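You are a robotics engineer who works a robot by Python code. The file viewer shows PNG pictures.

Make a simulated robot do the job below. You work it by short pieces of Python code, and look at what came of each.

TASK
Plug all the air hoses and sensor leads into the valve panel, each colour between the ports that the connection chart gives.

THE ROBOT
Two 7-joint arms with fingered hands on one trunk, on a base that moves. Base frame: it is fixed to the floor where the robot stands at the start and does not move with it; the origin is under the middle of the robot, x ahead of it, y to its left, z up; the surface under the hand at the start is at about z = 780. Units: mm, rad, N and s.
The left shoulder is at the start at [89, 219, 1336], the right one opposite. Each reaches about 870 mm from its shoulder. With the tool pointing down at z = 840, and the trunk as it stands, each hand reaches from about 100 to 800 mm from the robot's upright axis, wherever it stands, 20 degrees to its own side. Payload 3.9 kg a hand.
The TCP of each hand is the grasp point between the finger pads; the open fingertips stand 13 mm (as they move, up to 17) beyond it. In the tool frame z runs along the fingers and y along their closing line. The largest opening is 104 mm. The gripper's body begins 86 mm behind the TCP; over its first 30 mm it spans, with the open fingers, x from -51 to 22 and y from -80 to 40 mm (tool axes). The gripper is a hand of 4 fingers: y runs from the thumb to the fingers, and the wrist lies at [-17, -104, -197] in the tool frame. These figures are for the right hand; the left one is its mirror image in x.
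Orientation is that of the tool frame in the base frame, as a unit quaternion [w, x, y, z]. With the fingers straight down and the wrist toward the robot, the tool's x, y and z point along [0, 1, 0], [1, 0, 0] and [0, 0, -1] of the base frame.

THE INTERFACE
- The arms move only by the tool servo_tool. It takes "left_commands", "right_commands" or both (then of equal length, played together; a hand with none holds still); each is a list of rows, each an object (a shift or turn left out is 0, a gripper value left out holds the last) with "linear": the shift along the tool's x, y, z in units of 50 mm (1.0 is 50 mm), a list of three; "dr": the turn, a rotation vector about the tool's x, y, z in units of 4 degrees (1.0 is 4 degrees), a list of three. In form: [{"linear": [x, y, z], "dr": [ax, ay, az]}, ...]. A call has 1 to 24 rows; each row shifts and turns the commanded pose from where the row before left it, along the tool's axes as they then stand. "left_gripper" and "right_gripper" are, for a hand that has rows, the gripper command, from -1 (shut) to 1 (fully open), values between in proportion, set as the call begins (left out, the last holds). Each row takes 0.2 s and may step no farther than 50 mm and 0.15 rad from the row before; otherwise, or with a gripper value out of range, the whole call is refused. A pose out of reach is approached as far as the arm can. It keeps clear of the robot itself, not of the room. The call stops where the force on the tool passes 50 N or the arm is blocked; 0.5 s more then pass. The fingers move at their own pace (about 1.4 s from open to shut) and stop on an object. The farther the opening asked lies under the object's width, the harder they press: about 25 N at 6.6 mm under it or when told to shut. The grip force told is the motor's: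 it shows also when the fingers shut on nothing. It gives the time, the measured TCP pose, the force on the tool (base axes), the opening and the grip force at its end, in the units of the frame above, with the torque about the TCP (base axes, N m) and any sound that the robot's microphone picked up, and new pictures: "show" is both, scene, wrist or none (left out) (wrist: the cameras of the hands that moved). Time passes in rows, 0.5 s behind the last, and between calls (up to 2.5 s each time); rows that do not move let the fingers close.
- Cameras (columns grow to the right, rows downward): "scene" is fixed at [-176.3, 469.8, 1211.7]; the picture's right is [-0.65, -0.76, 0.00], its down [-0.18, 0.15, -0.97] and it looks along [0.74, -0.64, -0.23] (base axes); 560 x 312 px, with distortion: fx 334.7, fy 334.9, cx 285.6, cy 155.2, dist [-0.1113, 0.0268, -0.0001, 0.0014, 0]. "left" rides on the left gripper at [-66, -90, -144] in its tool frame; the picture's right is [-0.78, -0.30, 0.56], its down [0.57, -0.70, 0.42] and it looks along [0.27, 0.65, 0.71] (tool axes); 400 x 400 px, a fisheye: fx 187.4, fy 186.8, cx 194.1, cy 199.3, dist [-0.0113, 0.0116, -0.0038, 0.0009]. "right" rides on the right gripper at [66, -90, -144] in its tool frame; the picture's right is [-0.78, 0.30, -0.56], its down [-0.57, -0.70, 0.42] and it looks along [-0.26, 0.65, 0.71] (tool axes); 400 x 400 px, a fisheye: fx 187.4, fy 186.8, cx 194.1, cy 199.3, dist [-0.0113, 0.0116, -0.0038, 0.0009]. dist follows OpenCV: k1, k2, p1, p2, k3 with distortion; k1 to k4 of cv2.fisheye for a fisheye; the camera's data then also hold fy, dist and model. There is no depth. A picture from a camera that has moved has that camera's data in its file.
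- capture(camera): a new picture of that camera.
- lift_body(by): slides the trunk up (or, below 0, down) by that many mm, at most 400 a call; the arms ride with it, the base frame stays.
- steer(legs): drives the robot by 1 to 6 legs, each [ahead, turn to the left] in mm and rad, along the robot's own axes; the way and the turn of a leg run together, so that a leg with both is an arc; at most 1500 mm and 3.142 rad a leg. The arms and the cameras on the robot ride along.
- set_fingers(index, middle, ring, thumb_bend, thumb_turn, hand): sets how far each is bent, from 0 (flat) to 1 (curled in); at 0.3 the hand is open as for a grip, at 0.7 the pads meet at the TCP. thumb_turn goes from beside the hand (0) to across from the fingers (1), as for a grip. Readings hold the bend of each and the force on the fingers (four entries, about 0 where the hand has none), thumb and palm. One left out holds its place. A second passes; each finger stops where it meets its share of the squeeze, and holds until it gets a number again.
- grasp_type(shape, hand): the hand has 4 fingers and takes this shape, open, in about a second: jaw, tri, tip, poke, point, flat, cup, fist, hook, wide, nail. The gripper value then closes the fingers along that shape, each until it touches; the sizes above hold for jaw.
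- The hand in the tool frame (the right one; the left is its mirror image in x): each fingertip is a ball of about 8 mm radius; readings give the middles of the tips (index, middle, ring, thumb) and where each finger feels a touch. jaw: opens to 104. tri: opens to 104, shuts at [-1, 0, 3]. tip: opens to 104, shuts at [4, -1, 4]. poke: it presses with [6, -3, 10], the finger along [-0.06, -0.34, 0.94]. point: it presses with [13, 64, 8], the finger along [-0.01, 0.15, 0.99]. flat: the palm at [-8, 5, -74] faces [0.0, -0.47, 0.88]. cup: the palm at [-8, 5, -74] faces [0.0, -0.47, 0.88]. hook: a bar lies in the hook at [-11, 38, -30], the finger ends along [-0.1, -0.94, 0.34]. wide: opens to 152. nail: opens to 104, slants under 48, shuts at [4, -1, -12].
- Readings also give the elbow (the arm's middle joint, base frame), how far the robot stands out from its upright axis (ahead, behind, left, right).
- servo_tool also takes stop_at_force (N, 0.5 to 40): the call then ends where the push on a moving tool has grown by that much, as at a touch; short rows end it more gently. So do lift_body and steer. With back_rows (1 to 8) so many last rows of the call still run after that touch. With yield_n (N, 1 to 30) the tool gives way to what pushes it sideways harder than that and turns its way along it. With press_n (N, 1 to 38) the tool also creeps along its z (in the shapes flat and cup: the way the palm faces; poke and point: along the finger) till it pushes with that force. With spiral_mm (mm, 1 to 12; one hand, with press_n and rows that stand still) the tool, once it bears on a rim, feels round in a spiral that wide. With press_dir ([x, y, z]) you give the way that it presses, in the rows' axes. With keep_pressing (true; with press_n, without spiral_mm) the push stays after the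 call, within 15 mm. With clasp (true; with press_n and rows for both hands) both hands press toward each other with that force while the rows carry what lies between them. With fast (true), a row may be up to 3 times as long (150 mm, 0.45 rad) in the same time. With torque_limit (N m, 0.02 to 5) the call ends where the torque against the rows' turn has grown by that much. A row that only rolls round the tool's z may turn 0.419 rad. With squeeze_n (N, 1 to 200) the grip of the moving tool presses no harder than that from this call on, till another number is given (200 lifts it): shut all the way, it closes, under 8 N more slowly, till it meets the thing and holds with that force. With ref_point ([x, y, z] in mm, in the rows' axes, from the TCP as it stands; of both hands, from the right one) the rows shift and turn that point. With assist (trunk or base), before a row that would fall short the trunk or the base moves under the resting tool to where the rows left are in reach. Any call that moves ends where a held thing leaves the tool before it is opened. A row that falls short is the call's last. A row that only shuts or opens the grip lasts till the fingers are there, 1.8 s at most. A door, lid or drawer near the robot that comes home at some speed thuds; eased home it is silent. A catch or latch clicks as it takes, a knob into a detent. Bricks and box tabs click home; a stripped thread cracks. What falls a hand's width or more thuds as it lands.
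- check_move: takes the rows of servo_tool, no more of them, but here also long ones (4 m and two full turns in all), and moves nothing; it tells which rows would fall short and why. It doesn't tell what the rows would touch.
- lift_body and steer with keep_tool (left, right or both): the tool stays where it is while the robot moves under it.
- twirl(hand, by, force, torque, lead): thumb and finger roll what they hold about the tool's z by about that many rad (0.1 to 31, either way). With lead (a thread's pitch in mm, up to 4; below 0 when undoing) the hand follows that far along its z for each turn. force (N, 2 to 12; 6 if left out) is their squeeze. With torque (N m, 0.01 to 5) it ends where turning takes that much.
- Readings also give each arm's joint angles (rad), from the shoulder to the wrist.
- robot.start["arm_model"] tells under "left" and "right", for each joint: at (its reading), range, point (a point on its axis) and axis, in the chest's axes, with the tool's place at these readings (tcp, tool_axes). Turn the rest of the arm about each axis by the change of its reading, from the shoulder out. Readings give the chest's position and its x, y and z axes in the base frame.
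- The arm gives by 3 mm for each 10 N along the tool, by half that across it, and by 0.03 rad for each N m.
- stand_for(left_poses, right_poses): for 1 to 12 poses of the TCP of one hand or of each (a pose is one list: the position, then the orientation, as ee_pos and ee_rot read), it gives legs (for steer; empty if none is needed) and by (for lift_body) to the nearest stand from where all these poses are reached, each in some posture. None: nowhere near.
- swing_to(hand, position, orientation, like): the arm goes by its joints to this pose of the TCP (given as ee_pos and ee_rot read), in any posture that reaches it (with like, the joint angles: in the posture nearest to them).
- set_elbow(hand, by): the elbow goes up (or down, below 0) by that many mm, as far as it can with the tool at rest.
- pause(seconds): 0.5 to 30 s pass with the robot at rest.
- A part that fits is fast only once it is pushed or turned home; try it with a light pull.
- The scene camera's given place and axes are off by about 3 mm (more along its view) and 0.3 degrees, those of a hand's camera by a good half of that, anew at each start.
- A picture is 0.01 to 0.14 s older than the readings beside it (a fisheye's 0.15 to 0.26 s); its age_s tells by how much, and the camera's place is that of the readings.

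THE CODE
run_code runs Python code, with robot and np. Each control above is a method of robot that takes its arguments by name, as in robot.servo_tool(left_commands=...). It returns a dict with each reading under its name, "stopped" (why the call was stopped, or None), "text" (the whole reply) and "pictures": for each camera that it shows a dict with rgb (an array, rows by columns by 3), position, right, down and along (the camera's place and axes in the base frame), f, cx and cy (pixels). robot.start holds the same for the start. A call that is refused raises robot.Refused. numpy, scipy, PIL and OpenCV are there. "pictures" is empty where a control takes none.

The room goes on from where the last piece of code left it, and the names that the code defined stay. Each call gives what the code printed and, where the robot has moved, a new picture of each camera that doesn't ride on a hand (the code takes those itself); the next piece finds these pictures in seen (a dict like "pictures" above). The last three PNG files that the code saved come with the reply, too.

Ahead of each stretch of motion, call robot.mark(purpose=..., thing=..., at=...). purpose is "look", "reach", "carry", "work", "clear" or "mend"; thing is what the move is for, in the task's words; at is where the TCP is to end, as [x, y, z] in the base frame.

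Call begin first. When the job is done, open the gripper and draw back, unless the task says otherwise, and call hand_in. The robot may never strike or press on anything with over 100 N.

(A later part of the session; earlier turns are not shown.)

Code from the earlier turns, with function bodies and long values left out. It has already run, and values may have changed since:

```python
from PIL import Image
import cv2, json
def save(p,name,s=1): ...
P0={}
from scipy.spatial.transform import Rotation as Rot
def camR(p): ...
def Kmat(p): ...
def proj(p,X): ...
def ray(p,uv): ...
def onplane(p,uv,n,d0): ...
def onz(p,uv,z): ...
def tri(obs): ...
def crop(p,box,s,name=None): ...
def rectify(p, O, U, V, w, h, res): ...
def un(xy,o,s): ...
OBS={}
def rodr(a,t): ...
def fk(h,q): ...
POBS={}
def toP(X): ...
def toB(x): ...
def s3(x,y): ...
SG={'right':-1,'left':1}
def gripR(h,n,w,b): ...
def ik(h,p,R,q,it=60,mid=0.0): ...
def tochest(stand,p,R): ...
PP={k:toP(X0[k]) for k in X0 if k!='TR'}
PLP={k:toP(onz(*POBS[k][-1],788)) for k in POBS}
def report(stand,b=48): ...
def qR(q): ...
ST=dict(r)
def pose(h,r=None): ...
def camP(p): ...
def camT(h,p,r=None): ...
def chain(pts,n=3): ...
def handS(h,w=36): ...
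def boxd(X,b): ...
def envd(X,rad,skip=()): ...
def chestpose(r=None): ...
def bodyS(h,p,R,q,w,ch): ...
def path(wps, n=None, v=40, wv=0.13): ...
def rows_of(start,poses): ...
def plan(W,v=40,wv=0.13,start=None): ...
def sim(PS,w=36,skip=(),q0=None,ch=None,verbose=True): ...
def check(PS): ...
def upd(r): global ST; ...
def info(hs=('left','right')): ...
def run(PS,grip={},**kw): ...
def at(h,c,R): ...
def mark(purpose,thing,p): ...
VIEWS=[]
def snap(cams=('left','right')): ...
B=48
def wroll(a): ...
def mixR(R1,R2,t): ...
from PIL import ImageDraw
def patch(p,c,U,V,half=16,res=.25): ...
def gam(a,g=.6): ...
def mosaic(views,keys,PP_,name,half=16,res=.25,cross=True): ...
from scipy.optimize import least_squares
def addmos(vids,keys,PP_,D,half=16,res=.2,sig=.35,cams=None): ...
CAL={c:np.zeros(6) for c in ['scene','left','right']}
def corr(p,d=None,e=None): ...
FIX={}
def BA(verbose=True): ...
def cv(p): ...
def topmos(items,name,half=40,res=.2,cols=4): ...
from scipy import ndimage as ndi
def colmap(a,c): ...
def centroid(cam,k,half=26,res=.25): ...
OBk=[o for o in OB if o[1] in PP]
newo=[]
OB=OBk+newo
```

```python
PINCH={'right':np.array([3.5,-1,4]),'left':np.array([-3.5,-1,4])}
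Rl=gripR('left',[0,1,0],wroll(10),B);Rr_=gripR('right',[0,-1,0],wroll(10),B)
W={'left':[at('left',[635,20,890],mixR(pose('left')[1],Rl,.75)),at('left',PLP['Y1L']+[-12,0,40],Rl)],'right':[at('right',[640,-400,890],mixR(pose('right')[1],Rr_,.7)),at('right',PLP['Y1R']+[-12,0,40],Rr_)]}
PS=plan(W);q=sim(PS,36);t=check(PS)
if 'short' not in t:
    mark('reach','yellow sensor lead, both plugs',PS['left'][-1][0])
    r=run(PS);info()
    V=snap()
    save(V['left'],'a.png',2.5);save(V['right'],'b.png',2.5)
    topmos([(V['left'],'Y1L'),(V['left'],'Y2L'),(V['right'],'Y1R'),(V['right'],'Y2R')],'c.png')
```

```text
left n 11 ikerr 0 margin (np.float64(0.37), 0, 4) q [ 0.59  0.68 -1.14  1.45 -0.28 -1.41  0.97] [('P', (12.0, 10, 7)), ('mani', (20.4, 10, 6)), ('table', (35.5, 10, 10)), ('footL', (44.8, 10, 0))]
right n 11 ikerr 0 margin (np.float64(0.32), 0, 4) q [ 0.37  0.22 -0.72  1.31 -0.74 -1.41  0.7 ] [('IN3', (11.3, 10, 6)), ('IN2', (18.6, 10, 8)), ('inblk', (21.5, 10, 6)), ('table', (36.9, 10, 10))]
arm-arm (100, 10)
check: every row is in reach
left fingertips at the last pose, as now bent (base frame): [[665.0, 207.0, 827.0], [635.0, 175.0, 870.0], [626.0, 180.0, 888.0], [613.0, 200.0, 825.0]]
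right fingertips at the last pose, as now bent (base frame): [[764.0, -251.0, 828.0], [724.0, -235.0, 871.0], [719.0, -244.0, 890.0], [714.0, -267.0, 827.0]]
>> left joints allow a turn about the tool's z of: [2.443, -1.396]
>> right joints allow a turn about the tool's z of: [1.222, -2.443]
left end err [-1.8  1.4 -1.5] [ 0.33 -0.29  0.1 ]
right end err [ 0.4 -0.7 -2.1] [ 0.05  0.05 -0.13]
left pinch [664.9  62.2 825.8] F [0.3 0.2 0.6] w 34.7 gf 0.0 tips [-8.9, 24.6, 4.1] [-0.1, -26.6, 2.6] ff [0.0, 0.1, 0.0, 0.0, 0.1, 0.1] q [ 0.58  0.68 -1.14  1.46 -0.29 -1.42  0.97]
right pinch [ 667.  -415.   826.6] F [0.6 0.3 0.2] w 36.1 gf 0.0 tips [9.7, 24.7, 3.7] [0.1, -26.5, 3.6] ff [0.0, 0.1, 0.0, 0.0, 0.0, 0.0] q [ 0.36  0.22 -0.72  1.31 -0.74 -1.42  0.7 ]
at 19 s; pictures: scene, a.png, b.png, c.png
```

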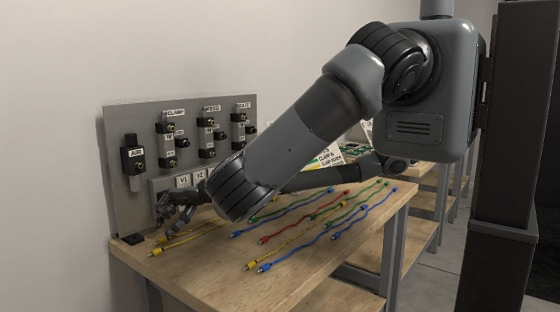

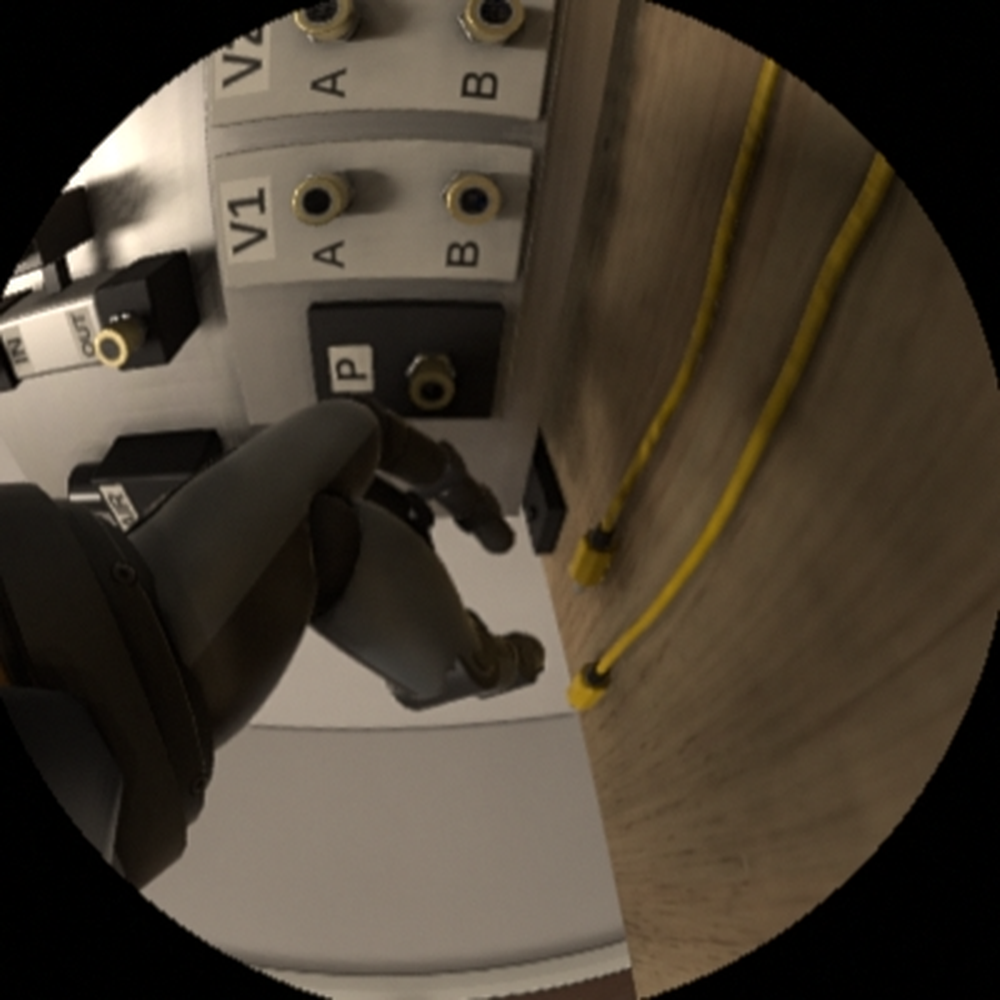

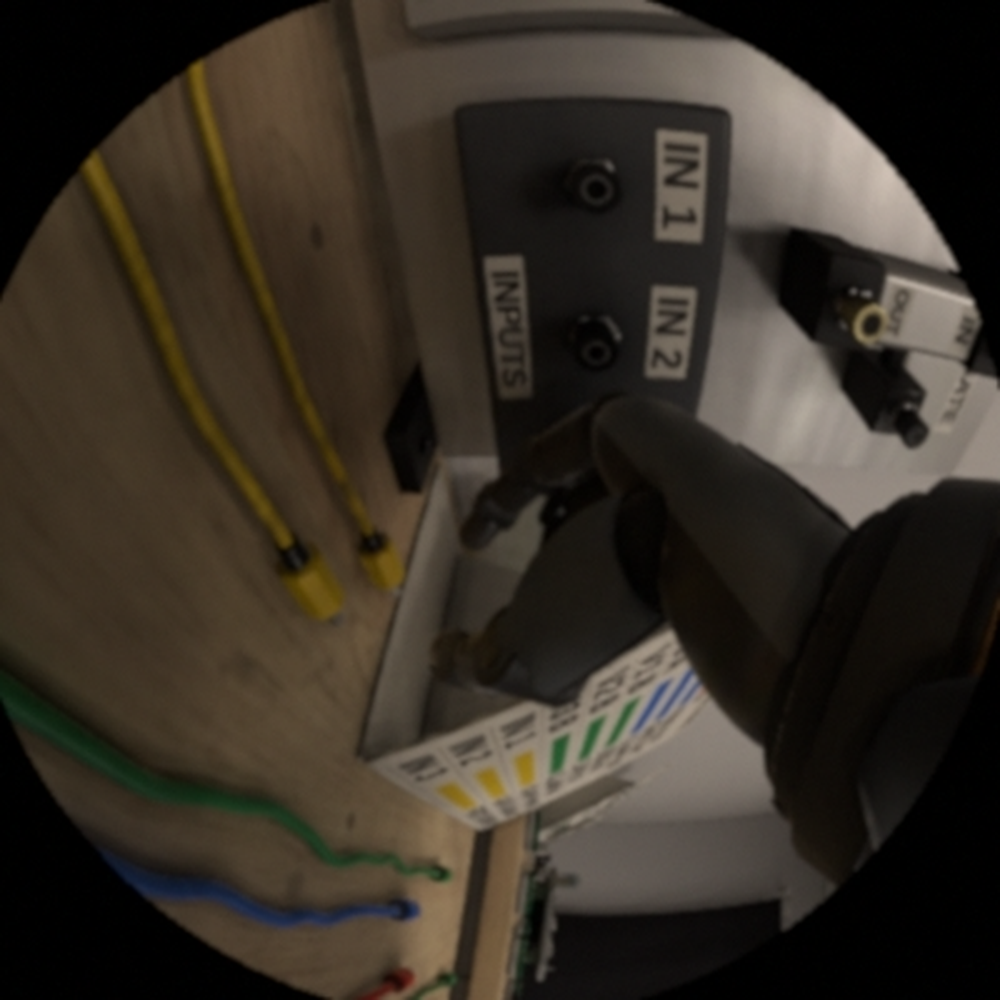

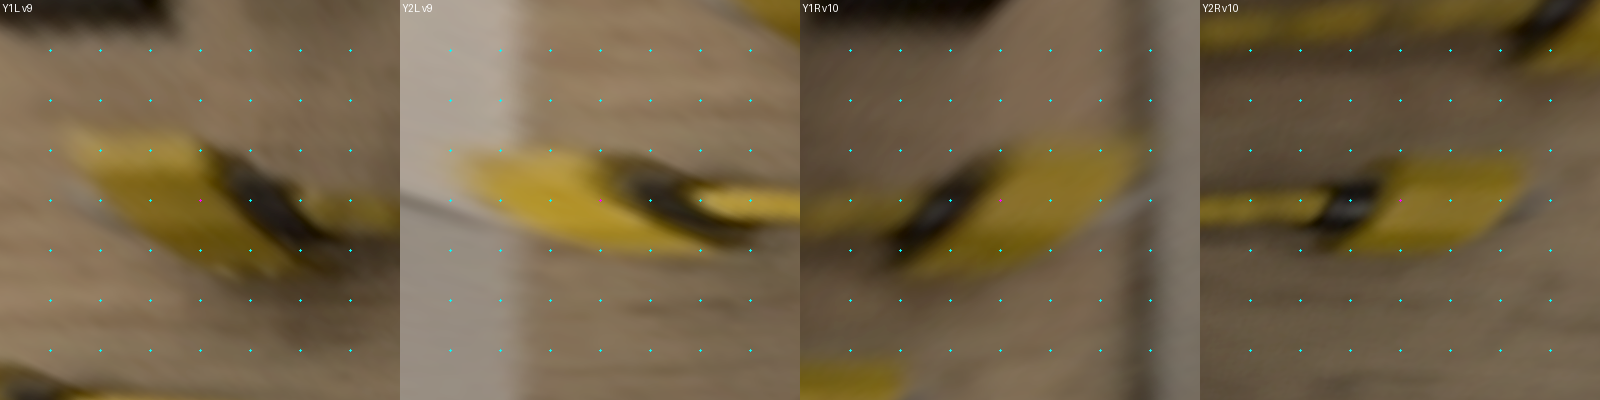

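```python
def ringpts(c,n,r,m=24):
    n=np.asarray(n,float);n=n/np.linalg.norm(n);a=np.cross(n,[.1,.2,1]);a/=np.linalg.norm(a);b=np.cross(n,a)
    t=np.linspace(0,2*np.pi,m+1);return np.asarray(c,float)+r*(np.outer(np.cos(t),a)+np.outer(np.sin(t),b))
def plugwire(c,n,rb=8,rn=3.3):
    c=np.asarray(c,float);n=np.asarray(n,float)/np.linalg.norm(n)
    return [ringpts(c+12*n,n,rb),ringpts(c-12*n,n,rb),ringpts(c+25*n,n,rn),ringpts(c-19*n,n,3.5),np.array([c-19*n,c+25*n])]
def look(cam,c,half=35,N=400,up=None):
    # pinhole view of cam aimed at c; returns image and a projector
    c=np.asarray(c,float);d=c-cam['position'];D=np.linalg.norm(d);d/=D
    up=np.array([0,0,1.]) if up is None else np.asarray(up,float)
    rt=np.cross(d,up);rt/=np.linalg.norm(rt);dn=np.cross(d,rt);res=2*half/N
    im=patch(cam,c,rt,dn,half,res)
    def pr(X):
        Y=np.atleast_2d(X)-cam['position'];t=D/(Y@d);return np.stack([(Y@rt)*t/res+N/2,(Y@dn)*t/res+N/2],1)
    def bk(xy): return proj(cam,c+rt*(xy[0]-N/2)*res+dn*(xy[1]-N/2)*res)[0]
    return im[:N,:N],pr,bk
TILES=[]
def tiles(items,name,N=400,cols=4,g=.65):
    global TILES;TILES=[]
    rows=(len(items)+cols-1)//cols;out=Image.new('RGB',(N*min(cols,len(items)),N*rows))
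    for i,it in enumerate(items):
        cam,c,half,wires,lab=it[:5]
        a,pr,bk=look(cam,c,half,N);a=a.astype(float);a=np.clip(a*235/max(np.percentile(a,99.5),60),0,255)
        im=Image.fromarray(gam(a,g));d=ImageDraw.Draw(im)
        for w in wires:
            xy=pr(w)
            for x,y in (xy if len(w)>2 else np.linspace(xy[0],xy[-1],14)): d.ellipse([x-.8,y-.8,x+.8,y+.8],fill=(0,255,255))
        d.text((2,2),lab,fill=(255,60,60));out.paste(im,((i%cols)*N,(i//cols)*N));TILES.append((cam,pr,bk,((i%cols)*N,(i//cols)*N)))
    out.save(name)
def tuv(i,xy): return TILES[i][2](np.array(xy,float)-TILES[i][3])
def portwire(k): return [ringpts(PP[k],[1,0,0],4.2 if not(k[0]=='I' or k[-1]=='S') else 3.2,16)]
def porttiles(lst,name,N=200,half=14):
    tiles([(cv(v),PP[k],half,portwire(k),'%s v%d'%(k,v)) for v,k in lst],name,N=N,cols=8)
    return list(TILES),lst
PT=porttiles([(9,k) for k in ['P','V1A','V1B','V2A','V2B','CO']]+[(10,k) for k in ['IN1','IN2','GO','GS']],'a.png')
tiles([(cv(9),PLP['Y1L'],30,plugwire(PLP['Y1L'],[0,1,0]),'Y1L'),(cv(9),PLP['Y2L'],30,plugwire(PLP['Y2L'],[0,1,0]),'Y2L'),(cv(10),PLP['Y1R'],30,plugwire(PLP['Y1R'],[0,-1,0]),'Y1R'),(cv(10),PLP['Y2R'],30,plugwire(PLP['Y2R'],[0,-1,0]),'Y2R')],'b.png')
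def tipwires(h,st=None):
    st=st or ST;p,R=pose(h,st);return [p+R@np.array(st[h+'_fingertips'][i]) for i in (0,3)]
its=[]
for v,h in [(9,'left'),(10,'right'),(7,'right'),(8,'left')]:
    cam=cv(v);st=VIEWS[v]['st'];T=tipwires(h,st)
    its.append((cam,(T[0]+T[1])/2,45,[ringpts(t,t-cam['position'],8) for t in T],'%s tips v%d'%(h,v)))
tiles(its,'c.png')
```

```text
at 19 s; pictures: a.png, b.png, c.png
```

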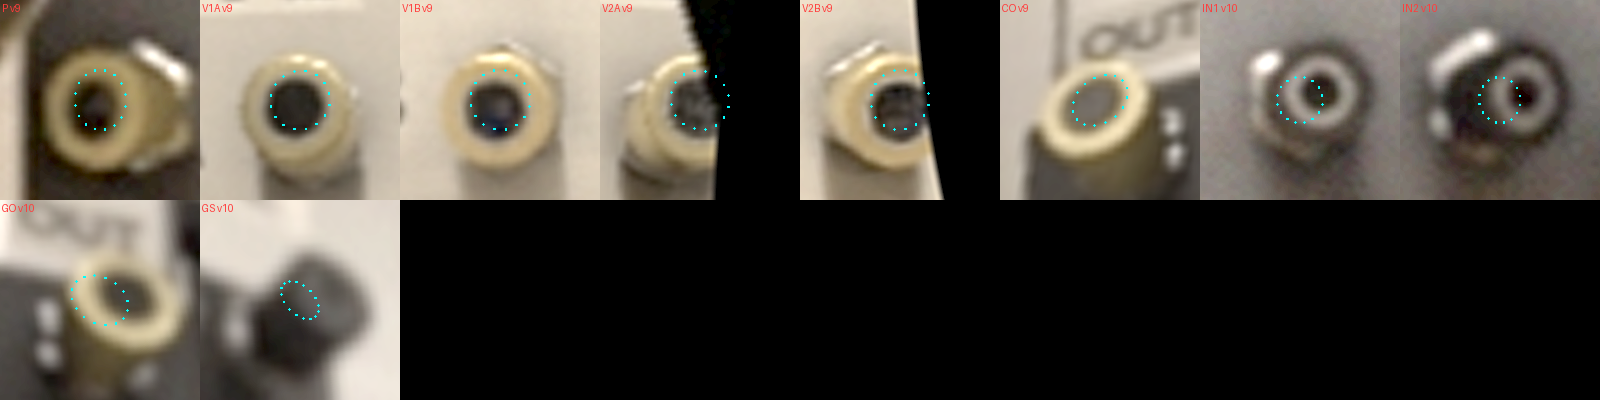

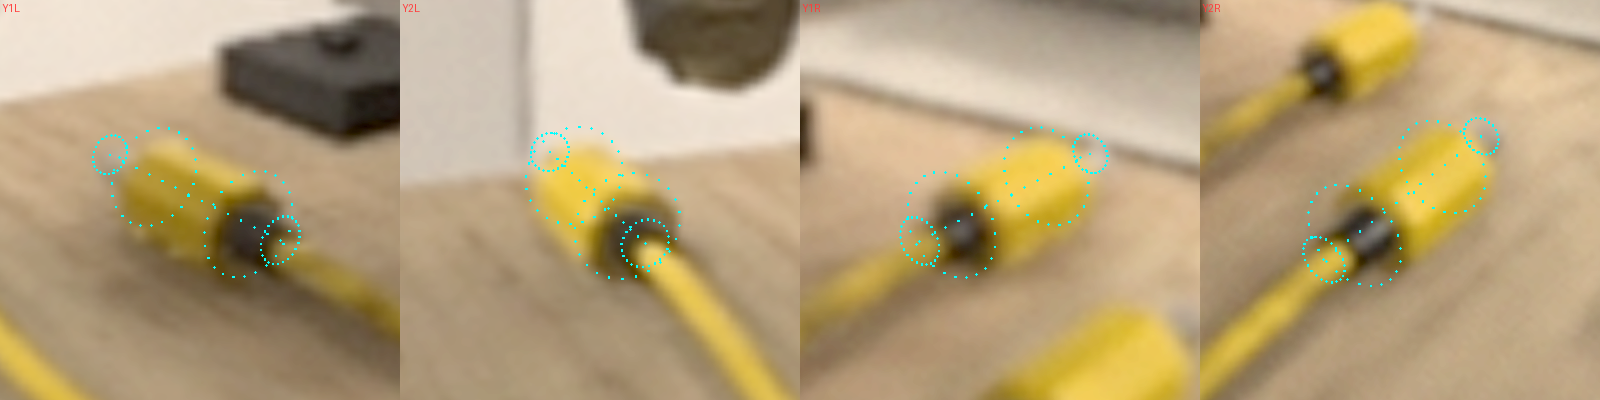

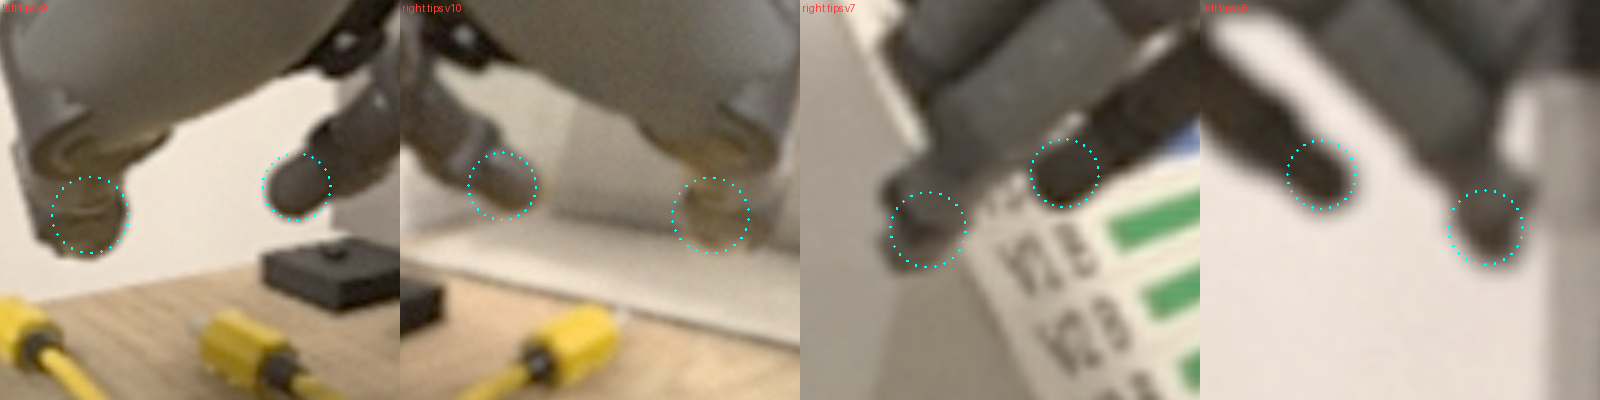

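```python
def addtiles(PT,D,sig=.3):
    T,lst=PT
    for i,(v,k) in enumerate(lst):
        if (v,k) in D:
            xy=D[(v,k)];OB.append((v,k,T[i][2](np.array(xy[:2],float)-T[i][3]),xy[2] if len(xy)>2 else sig))
addtiles(PT,{(9,'P'):(95,110),(9,'V1A'):(297,107),(9,'V1B'):(498,110),(9,'V2A'):(698,105,.6),(9,'V2B'):(900,111,.5),(9,'CO'):(1095,108),(10,'IN1'):(1318,92),(10,'IN2'):(1523,95),(10,'GO'):(126,299),(10,'GS'):(330,298,.5)})
for v,k,xy in [(9,'Y1L',(198,204)),(9,'Y2L',(603,208)),(10,'Y1R',(1012,200)),(10,'Y2R',(1412,196))]:
    i=['Y1L','Y2L','Y1R','Y2R'].index(k);_,_,bk=look(cv(v),PLP[k],30,400);OB.append((v,k,bk((xy[0]-400*i,xy[1])),.6))
G=BA()
GF={}
for h in SG:
    y=np.array([-SG[h]*7.7,31,.5]);y/=np.linalg.norm(y);z=np.array([0,0,1.])-y*y[2];z/=np.linalg.norm(z)
    GF[h]=np.array([np.cross(y,z),y,z]).T
    PINCH[h]=np.array([-SG[h]*3.9,-1,3.7])
def gR(h,n,w=(0,0,1),b=None): return gripR(h,n,w,B if b is None else b)@GF[h].T
def ndir(h,yaw): return np.array([np.sin(np.radians(yaw)),SG[h]*np.cos(np.radians(yaw)),0])
for yaw,roll in [(0,0),(5,0),(9,0),(5,4)]:
    W={h:[at(h,np.r_[PLP['Y1'+h[0].upper()][:2],z]+[du,0,0],gR(h,ndir(h,yaw),wroll(roll))) for du,z in[(-5,805),(0,789)]] for h in SG}
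    print(yaw,roll);q=sim(plan(W),36,skip=('table',))
```

```text
{'scene': array([-2.2 ,  0.91, -6.08,  0.1 , -0.24,  0.04]), 'left': array([-0.08,  0.41, -1.68,  0.01,  0.1 ,  0.14]), 'right': array([ 0.27,  0.81, -0.09, -0.11, -0.02, -0.11])}
g [712.96  -0.07 788.61 713.25] yaw 0.04
0 scene 33 rms 0.16 
1 left 27 rms 0.37 [-0.4  -0.03 -0.56 -0.04  0.09  0.01]
2 right 27 rms 0.44 [-0.04  0.14 -0.26 -0.07  0.    0.25]
3 left 11 rms 0.18 [-0.07  0.11 -0.04  0.06  0.01  0.02]
4 right 11 rms 0.24 [ 0.02 -0.15  0.15  0.   -0.02 -0.08]
5 left 20 rms 0.14 [-0.69 -0.33  0.71 -0.01  0.06 -0.08]
6 right 14 rms 0.34 [ 0.11 -0.73  0.78  0.1   0.02 -0.31]
7 left 19 rms 0.28 [ 0.22  0.02 -0.91  0.1   0.04 -0.08]
8 right 14 rms 0.28 [ 0.36  0.12 -0.35  0.    0.06 -0.02]
9 left 8 rms 0.15 [ 0.06  0.04  0.68  0.05 -0.04  0.06]
10 right 6 rms 0.09 [ 0.34  0.57 -0.14 -0.11  0.08  0.07]
{'AIR': [712.8, 79.2, 994.8], 'B1L': [550.7, -97.5, 788.7], 'B1R': [521.0, -571.6, 788.6], 'B2L': [373.4, -13.5, 788.6], 'B2R': [345.4, -488.1, 788.6], 'B3L': [320.9, -253.7, 788.7], 'CI': [712.9, -26.2, 1078.1], 'CO': [712.9, -26.2, 977.8], 'CS': [713.2, -74.2, 1027.5], 'FI': [713.0, -171.2, 1078.1], 'FO': [712.9, -171.2, 977.8], 'FS': [713.3, -219.2, 1027.5], 'G1L': [573.2, -195.1, 788.7], 'G1R': [543.6, -668.7, 788.6], 'G2L': [441.2, -322.5, 788.6], 'G3L': [373.5, -304.0, 788.7], 'GI': [713.2, -317.0, 1078.1], 'GO': [713.0, -317.0, 977.8], 'GS': [713.3, -365.0, 1027.5], 'IN1': [713.4, -282.1, 874.3], 'IN2': [713.4, -338.6, 874.3], 'IN3': [713.4, -395.1, 874.3], 'P': [712.9, 1.3, 854.4], 'RL': [464.6, -117.7, 788.5], 'RR': [465.1, -591.1, 788.6], 'V1A': [712.9, -68.3, 891.7], 'V1B': [713.0, -68.3, 845.2], 'V2A': [712.8, -128.4, 891.7], 'V2B': [712.9, -128.5, 845.2], 'V3A': [712.9, -188.6, 891.7], 'V3B':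 [713.0, -188.6, 845.3], 'Y1L': [678.0, 60.7, 787.6], 'Y1R': [677.9, -415.0, 788.3], 'Y2L': [636.5, 104.7, 787.3], 'Y2R': [637.3, -371.4, 788.2], 'Y3L': [407.6, -2.3, 788.5], 'Y3R': [419.5, -473.6, 790.0]}
0 0
right n 3 ikerr 0 margin (np.float64(0.52), 2, 2) q [ 0.47  0.12 -0.71  1.01 -0.75 -1.43  0.9 ] [('IN2', (7.7, 1, 9)), ('IN3', (10.5, 1, 27)), ('footR', (12.7, 2, 2)), ('inblk', (12.9, 1, 6))]
left n 3 ikerr 0 margin (np.float64(0.54), 1, 6) q [ 0.63  0.51 -1.15  1.18 -0.27 -1.43  1.08] [('P', (-0.8, 2, 9)), ('mani', (6.3, 2, 6)), ('footL', (14.4, 2, 0)), ('V1B', (37.0, 2, 44))]
arm-arm (70, 2)
5 0
right n 2 ikerr 0 margin (np.float64(0.57), 1, 2) q [ 0.42  0.17 -0.73  1.09 -0.75 -1.37  0.86] [('IN2', (12.3, 0, 9)), ('IN3', (12.8, 0, 27)), ('footR', (12.9, 1, 1)), ('inblk', (15.3, 0, 6))]
left n 2 ikerr 0 margin (np.float64(0.6), 0, 6) q [ 0.61  0.57 -1.17  1.25 -0.3  -1.37  1.06] [('P', (4.1, 1, 8)), ('mani', (7.9, 1, 6)), ('footL', (14.9, 1, 0)), ('V1B', (40.5, 1, 44))]
arm-arm (90, 1)
9 0
right n 2 ikerr 0 margin (np.float64(0.61), 1, 2) q [ 0.39  0.21 -0.74  1.15 -0.75 -1.32  0.83] [('footR', (13.3, 1, 1)), ('IN3', (14.6, 0, 27)), ('IN2', (16.1, 0, 9)), ('inblk', (17.3, 0, 6))]
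left n 2 ikerr 0 margin (np.float64(0.65), 0, 6) q [ 0.6   0.61 -1.18  1.3  -0.32 -1.31  1.05] [('P', (6.9, 0, 7)), ('mani', (9.9, 1, 6)), ('footL', (15.7, 1, 0)), ('V1B', (43.8, 1, 44))]
arm-arm (106, 0)
5 4
right n 3 ikerr 0 margin (np.float64(0.58), 2, 2) q [ 0.4   0.18 -0.74  1.1  -0.8  -1.36  0.93] [('IN3', (13.4, 0, 6)), ('footR', (14.0, 2, 0)), ('IN2', (15.2, 1, 9)), ('inblk', (16.6, 1, 6))]
left n 3 ikerr 0 margin (np.float64(0.6), 0, 6) q [ 0.59  0.57 -1.17  1.25 -0.36 -1.36  1.14] [('P', (6.0, 2, 8)), ('mani', (10.1, 2, 6)), ('footL', (15.5, 2, 0)), ('V1B', (43.8, 2, 44))]
arm-arm (91, 1)
at 19 s; pictures: none, as the robot has not moved
```

```python
RG={'left':gR('left',ndir('left',8),wroll(2)),'right':gR('right',ndir('right',3),wroll(2))}
CG={'left':PLP['Y1L'].copy(),'right':PLP['Y1R'].copy()}
W={h:[at(h,np.r_[CG[h][:2],z]+[du,0,0],RG[h]) for du,z in[(-5,808),(0,794)]] for h in SG}
PS=plan(W,v=15);q=sim(PS,36,skip=('table',))
mark('reach','yellow sensor lead, both plugs',PS['left'][-1][0])
r=run(PS);info()
for h in SG:
    PS={h:path([pose(h),at(h,np.r_[CG[h][:2],784],RG[h])],n=6)}
    r=run(PS,stop_at_force=2.0);info([h]);print(np.round(tipwires(h),1))
V=snap()
def gview(h,V,c,n,lab=''):
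    cam=cv(V[h]);T=tipwires(h,V[h]['st'])
    return (cam,(T[0]+T[1])/2,45,[ringpts(t,t-cam['position'],8) for t in T]+plugwire(c,n),lab)
tiles([gview(h,V,CG[h],ndir(h,0)) for h in SG],'a.png',N=600)
```

```text
right n 4 ikerr 0 margin (np.float64(0.56), 3, 2) q [ 0.43  0.16 -0.72  1.08 -0.77 -1.4   0.9 ] [('IN2', (11.1, 2, 9)), ('IN3', (11.6, 0, 6)), ('inblk', (14.4, 2, 6)), ('footR', (15.1, 3, 0))]
left n 4 ikerr 0 margin (np.float64(0.61), 0, 6) q [ 0.59  0.61 -1.17  1.3  -0.34 -1.33  1.09] [('P', (5.5, 3, 8)), ('mani', (10.4, 3, 6)), ('footL', (16.9, 3, 0)), ('V1B', (45.6, 3, 9))]
arm-arm (93, 2)
>> left joints allow a turn about the tool's z of: [2.269, -1.222]
>> right joints allow a turn about the tool's z of: [0.698, -2.269]
right end err [-1.8  1.7  1.3] [ 0.01  0.09 -0.13]
left end err [ 3.6 -0.9  1.6] [-0.    0.35 -0.06]
left pinch [681.6  59.9 795.6] F [ 0.4  0.7 -0.2] w 34.7 gf 0.0 tips [-8.9, 24.6, 4.1] [-0.1, -26.6, 2.6] ff [0.0, 0.0, 0.1, 0.0, 0.0, 0.0] q [ 0.59  0.61 -1.17  1.3  -0.33 -1.33  1.07]
right pinch [ 676.1 -413.2  795.3] F [0.1 0.6 0.5] w 36.1 gf 0.1 tips [9.7, 24.7, 3.7] [0.1, -26.5, 3.6] ff [0.1, 0.1, 0.1, 0.1, 0.0, 0.0] q [ 0.45  0.18 -0.78  1.1  -0.72 -1.43  0.92]
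STOPPED: stopped in row 4 (right hand): the force on the tool changed by as much as was asked; the commanded pose now lies on the row's line, as far along as the tool got
>> right joints allow a turn about the tool's z of: [0.698, -2.269]
>> stopped in row 4 (right hand): the force on the tool changed by as much as was asked; the commanded pose now lies on the row's line, as far along as the tool got
right end err [-0.8  0.4  8.4] [ 0.01  0.09 -0.13]
right pinch [ 677.  -414.6  792.4] F [ 1.  -0.3  2.3] w 35.8 gf 0.1 tips [9.7, 24.7, 3.7] [0.1, -26.5, 3.6] ff [0.0, 0.0, 0.0, 0.0, 0.9, 0.0] q [ 0.45  0.18 -0.78  1.09 -0.72 -1.43  0.92]
[[ 703.3 -413.3  794. ]
 [ 651.4 -414.4  789.6]]
STOPPED: stopped in row 4 (left hand): the force on the tool changed by as much as was asked; the commanded pose now lies on the row's line, as far along as the tool got
>> left joints allow a turn about the tool's z of: [2.269, -1.047]
>> stopped in row 4 (left hand): the force on the tool changed by as much as was asked; the commanded pose now lies on the row's line, as far along as the tool got
left end err [1.7 0.1 8.7] [-0.09  0.47 -0.11]
left pinch [679.6  60.8 792.7] F [-0.2  0.5  0.4] w 34.9 gf 0.1 tips [-8.9, 24.6, 4.1] [-0.1, -26.6, 2.6] ff [0.1, 0.0, 0.0, 0.0, 0.0, 0.1] q [ 0.59  0.61 -1.17  1.3  -0.34 -1.32  1.08]
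[[705.5  58.  794.4]
 [653.9  62.3 790.7]]
at 22 s; pictures: scene, a.png
```

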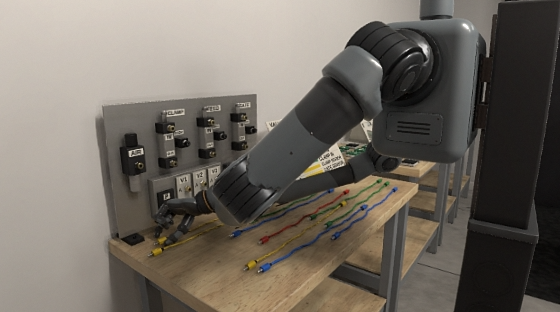

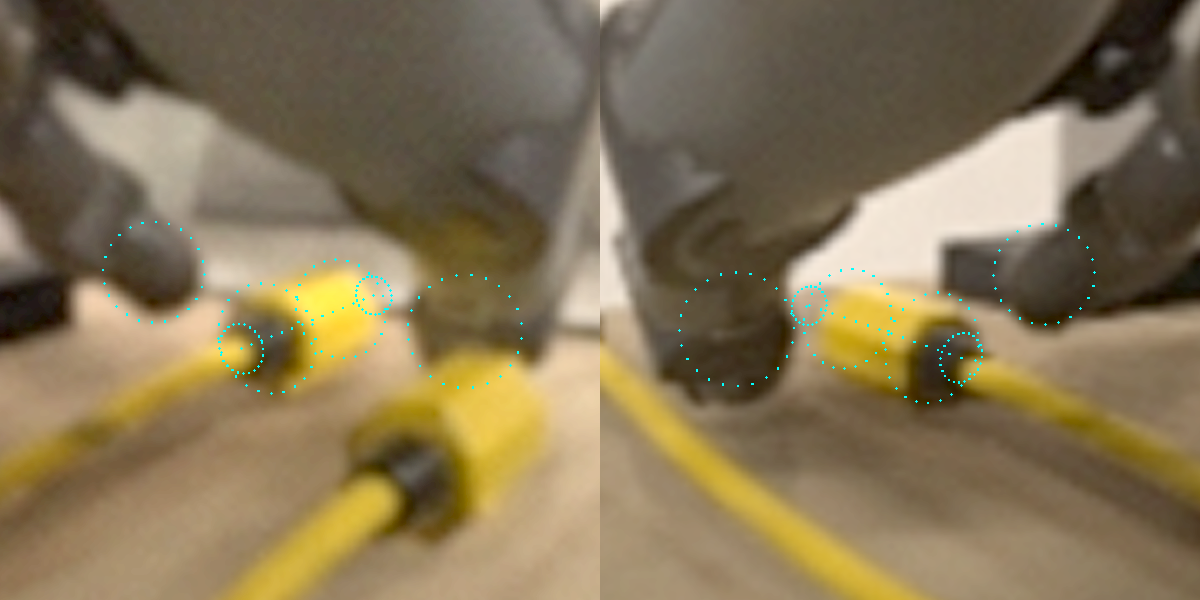

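```python
RG={'left':gR('left',ndir('left',8),wroll(-1)),'right':gR('right',ndir('right',3),wroll(-3))}
W={'left':[at('left',np.r_[CG['left'][:2],790.3]+[-.5,0,0],RG['left'])],'right':[at('right',np.r_[CG['right'][:2],789.5],RG['right'])]}
PS={h:path([pose(h)]+W[h],n=3) for h in SG};q=sim(PS,24,skip=('table',))
r=run(PS,grip={'left':-.55,'right':-.55});info()
for h in SG: print(np.round(tipwires(h),1))
V=snap()
tiles([gview(h,V,CG[h],ndir(h,0)) for h in SG],'a.png',N=600)
```

```text
right n 3 ikerr 0 margin (np.float64(0.57), 2, 2) q [ 0.47  0.17 -0.76  1.06 -0.66 -1.43  0.84] [('IN3', (9.8, 2, 38)), ('IN2', (10.9, 2, 44)), ('inblk', (15.3, 2, 8)), ('footR', (16.4, 2, 3))]
left n 3 ikerr 0 margin (np.float64(0.68), 2, 6) q [ 0.6   0.6  -1.16  1.29 -0.3  -1.33  1.03] [('P', (5.4, 0, 8)), ('mani', (11.4, 0, 6)), ('footL', (20.4, 0, 0)), ('V1B', (42.6, 2, 44))]
arm-arm (92, 2)
>> left joints allow a turn about the tool's z of: [2.094, -1.047]
>> right joints allow a turn about the tool's z of: [0.698, -2.094]
right end err [-1.4 -0.1  0.1] [-0.05  0.18 -0.08]
left end err [ 0.  -0.9 -1. ] [ 0.2  -0.45 -0.15]
left pinch [677.6  59.8 789.3] F [ 0.2 -0.3  0.5] w 23.3 gf 0.0 tips [-8.1, 17.9, 4.2] [-0.4, -18.8, 3.0] ff [0.0, 0.0, 0.0, 0.1, 0.5, 0.0] q [ 0.6   0.6  -1.17  1.29 -0.31 -1.33  1.04]
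right pinch [ 676.4 -415.1  789.6] F [ 0.   0.5 -0.2] w 23.6 gf 0.0 tips [7.1, 14.6, 2.8] [0.1, -15.8, 1.8] ff [0.9, 0.0, 0.1, 0.0, 0.1, 0.0] q [ 0.47  0.17 -0.76  1.07 -0.66 -1.43  0.83]
[[ 692.3 -413.9  790. ]
 [ 661.2 -414.7  791.7]]
[[696.8  57.6 789.4]
 [659.5  61.5 789.1]]
at 23 s; pictures: scene, a.png
```

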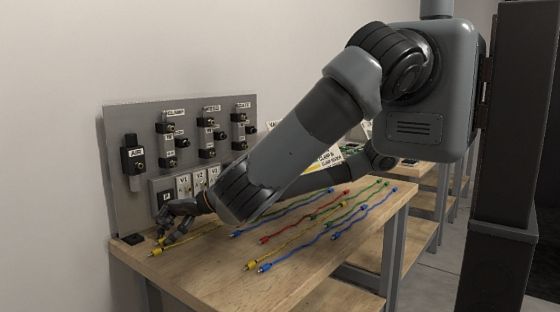

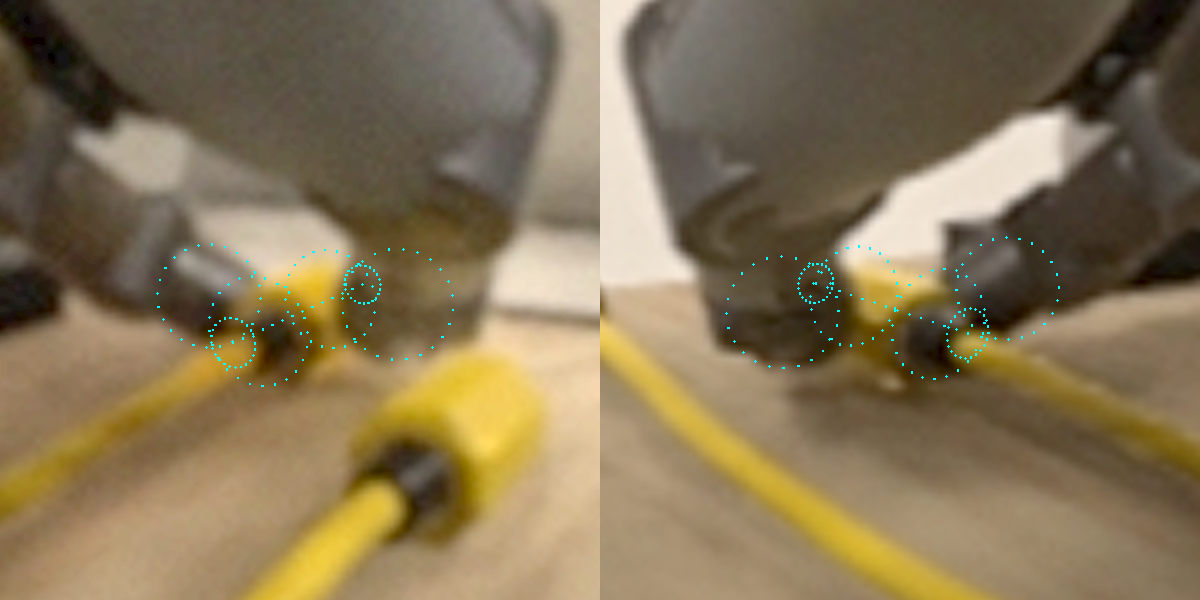

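```python
def refresh():
    r=robot.capture(camera='scene')
    if 'left_ee_pos' in r: upd(r)
    else: print(list(r.keys()))
refresh();info()
Z=[{'linear':[0,0,0],'dr':[0,0,0]}]
def dirT(h,d): return (pose(h)[1].T@np.asarray(d,float)).tolist()
for h in ['right','left']:
    r=upd(robot.servo_tool(**{h+'_commands':Z*3},press_n=1.5,press_dir=dirT(h,[0,0,-1])));info([h])
    r=upd(robot.servo_tool(**{h+'_commands':Z*3,h+'_gripper':-1}));info([h]);print(np.round(tipwires(h),1))
V=snap()
tiles([gview(h,V,CG[h],ndir(h,0)) for h in SG],'a.png',N=600)
```

```text
['stopped', 'text', 'taken', 'pictures']
left pinch [677.6  59.8 789.3] F [ 0.2 -0.3  0.5] w 23.3 gf 0.0 tips [-8.1, 17.9, 4.2] [-0.4, -18.8, 3.0] ff [0.0, 0.0, 0.0, 0.1, 0.5, 0.0] q [ 0.6   0.6  -1.17  1.29 -0.31 -1.33  1.04]
right pinch [ 676.4 -415.1  789.6] F [ 0.   0.5 -0.2] w 23.6 gf 0.0 tips [7.1, 14.6, 2.8] [0.1, -15.8, 1.8] ff [0.9, 0.0, 0.1, 0.0, 0.1, 0.0] q [ 0.47  0.17 -0.76  1.07 -0.66 -1.43  0.83]
>> right joints allow a turn about the tool's z of: [0.698, -2.094]
right pinch [ 677.3 -414.5  789.6] F [0.  0.2 2.2] w 22.9 gf 0.0 tips [9.0, 21.1, 4.9] [-0.2, -21.1, 3.2] ff [2.5, 0.0, 0.0, 0.0, 0.0, 0.0] q [ 0.47  0.17 -0.76  1.07 -0.66 -1.43  0.83]
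>> right joints allow a turn about the tool's z of: [0.698, -2.094]
right pinch [ 677.9 -414.4  789.9] F [ 0.7 -0.8  2.9] w 5.6 gf 25.6 tips [8.8, 8.6, 4.2] [-6.6, -11.2, 1.8] ff [26.7, 0.1, 0.1, 0.1, 23.4, 0.0] q [ 0.47  0.17 -0.76  1.07 -0.66 -1.43  0.83]
[[ 688.2 -412.4  787.4]
 [ 666.  -418.9  797.5]]
>> left joints allow a turn about the tool's z of: [2.094, -1.047]
left pinch [677.2  59.6 789.6] F [-0.2 -0.6  0.9] w 22.4 gf 0.0 tips [-7.9, 18.8, 5.1] [-0.8, -19.8, 3.3] ff [0.0, 0.1, 0.0, 0.0, 1.7, 0.0] q [ 0.6   0.6  -1.17  1.29 -0.31 -1.34  1.04]
>> left joints allow a turn about the tool's z of: [2.094, -1.047]
left pinch [677.1  59.8 789.3] F [0.1 0.1 1.7] w 7.7 gf 11.2 tips [-7.6, 9.8, 4.7] [3.4, -12.2, 2.2] ff [18.4, 0.0, 0.0, 0.0, 16.3, 0.0] q [ 0.6   0.6  -1.17  1.29 -0.31 -1.33  1.04]
[[688.3  58.2 788. ]
 [664.9  63.6 793.6]]
at 28 s; pictures: scene, a.png
```

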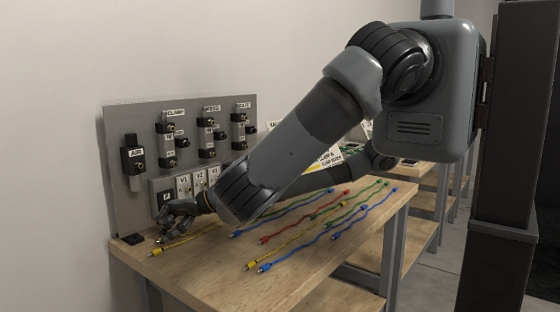

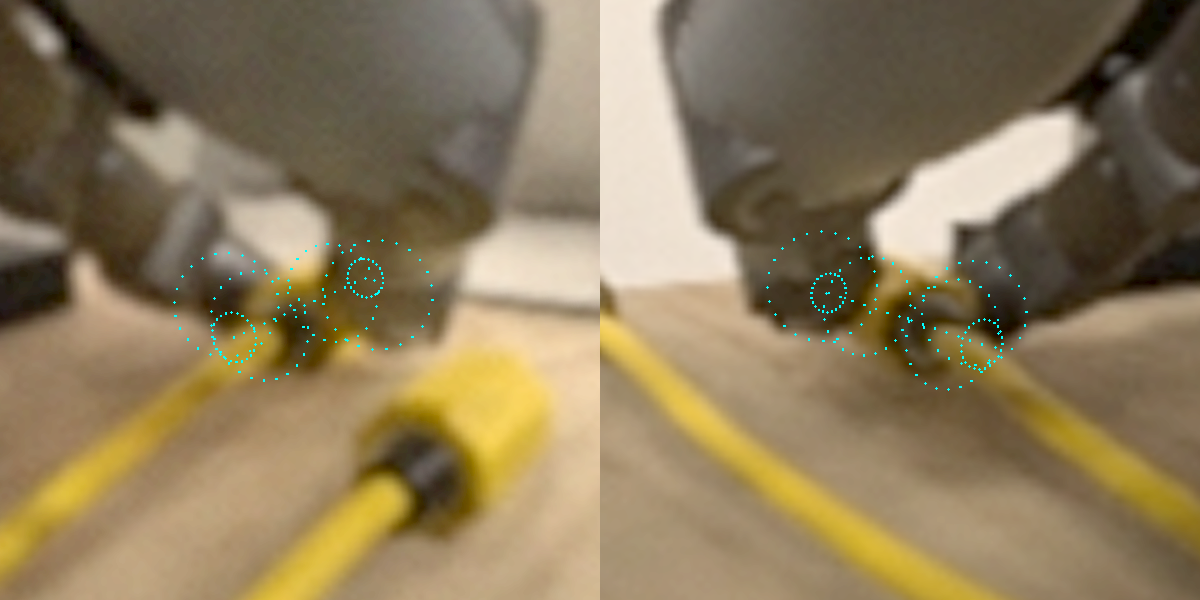

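```python
Rm={'left':gR('left',[1,.9,0]),'right':gR('right',[1,-.9,0])}
W={'left':[at('left',[660,50,835],RG['left']),at('left',[600,-60,940],Rm['left'])],
   'right':[at('right',[660,-408,835],RG['right']),at('right',[600,-370,940],Rm['right'])]}
W['left'][-1]=at('left',[610,-120,950],gR('left',[1,.15,0]))
W['right'][-1]=at('right',[610,-330,950],gR('right',[1,-.15,0]))
W['left'].insert(1,at('left',[625,0,900],gR('left',[1,1.1,0])))
W['right'].insert(1,at('right',[625,-385,900],gR('right',[1,-1.1,0])))
PS=plan(W,v=30,wv=.11);q=sim(PS,16,skip=('table',));t=check(PS)
if 'short' not in t:
    mark('carry','yellow sensor lead',PS['left'][-1][0])
    r=run(PS);info()
    V=snap()
    save(V['left'],'a.png',2.5);save(V['right'],'b.png',2.5)
    def pinchc(h,st=None): T=tipwires(h,st);return (T[0]+T[1])/2
    its=[]
    for h in SG:
        for c in SG:
            cam=cv(V[c]);T=tipwires(h)
            its.append((cam,pinchc(h),45,[ringpts(t,t-cam['position'],8) for t in T],'%s hand by %s cam'%(h,c)))
    tiles(its,'c.png',N=500,cols=2)
```

```text
left n 16 ikerr 0 margin (np.float64(0.39), 13, 4) q [ 0.66  1.19 -1.23  2.12 -0.24 -0.49  0.55] [('P', (9.2, 0, 7)), ('mani', (18.9, 0, 6)), ('footL', (34.1, 0, 0)), ('V1A', (44.7, 1, 9))]
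right n 16 ikerr 0 margin (np.float64(0.32), 15, 4) q [ 0.25  1.02 -0.81  2.2  -0.01 -0.59  0.07] [('IN2', (8.4, 0, 9)), ('IN3', (11.8, 0, 27)), ('inblk', (18.4, 0, 7)), ('footR', (32.7, 0, 1))]
arm-arm (76, 1)
check: every row is in reach
left fingertips at the last pose, as now bent (base frame): [[627.0, 3.0, 949.0], [593.0, 9.0, 997.0], [595.0, 20.0, 1015.0], [621.0, 27.0, 955.0]]
right fingertips at the last pose, as now bent (base frame): [[666.0, -179.0, 948.0], [632.0, -198.0, 1001.0], [639.0, -204.0, 1019.0], [668.0, -203.0, 950.0]]
>> left joints allow a turn about the tool's z of: [3.142, -2.443]
>> right joints allow a turn about the tool's z of: [1.047, -4.538]
left end err [ 3.9 -3.3  0.5] [-0.07  0.04  0.16]
right end err [ 0.1  0.2 -1.2] [ 0.27  0.27 -0.23]
left pinch [ 613.9 -123.3  950.5] F [-0.6 -0.5 -0.4] w 10.3 gf 11.4 tips [-7.6, 9.8, 4.7] [1.4, -14.2, 2.2] ff [10.7, 0.1, 0.0, 0.1, 10.8, 0.0] q [ 0.65  1.18 -1.21  2.12 -0.22 -0.49  0.53]
right pinch [ 610.1 -329.8  948.8] F [-0.1  0.5  0.5] w 7.6 gf 11.5 tips [8.4, 10.0, 3.6] [0.3, -14.1, 3.0] ff [12.3, 0.1, 0.0, 0.0, 12.2, 0.0] q [ 0.27  1.04 -0.83  2.2  -0.03 -0.59  0.11]
at 32 s; pictures: scene, a.png, b.png, c.png
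```

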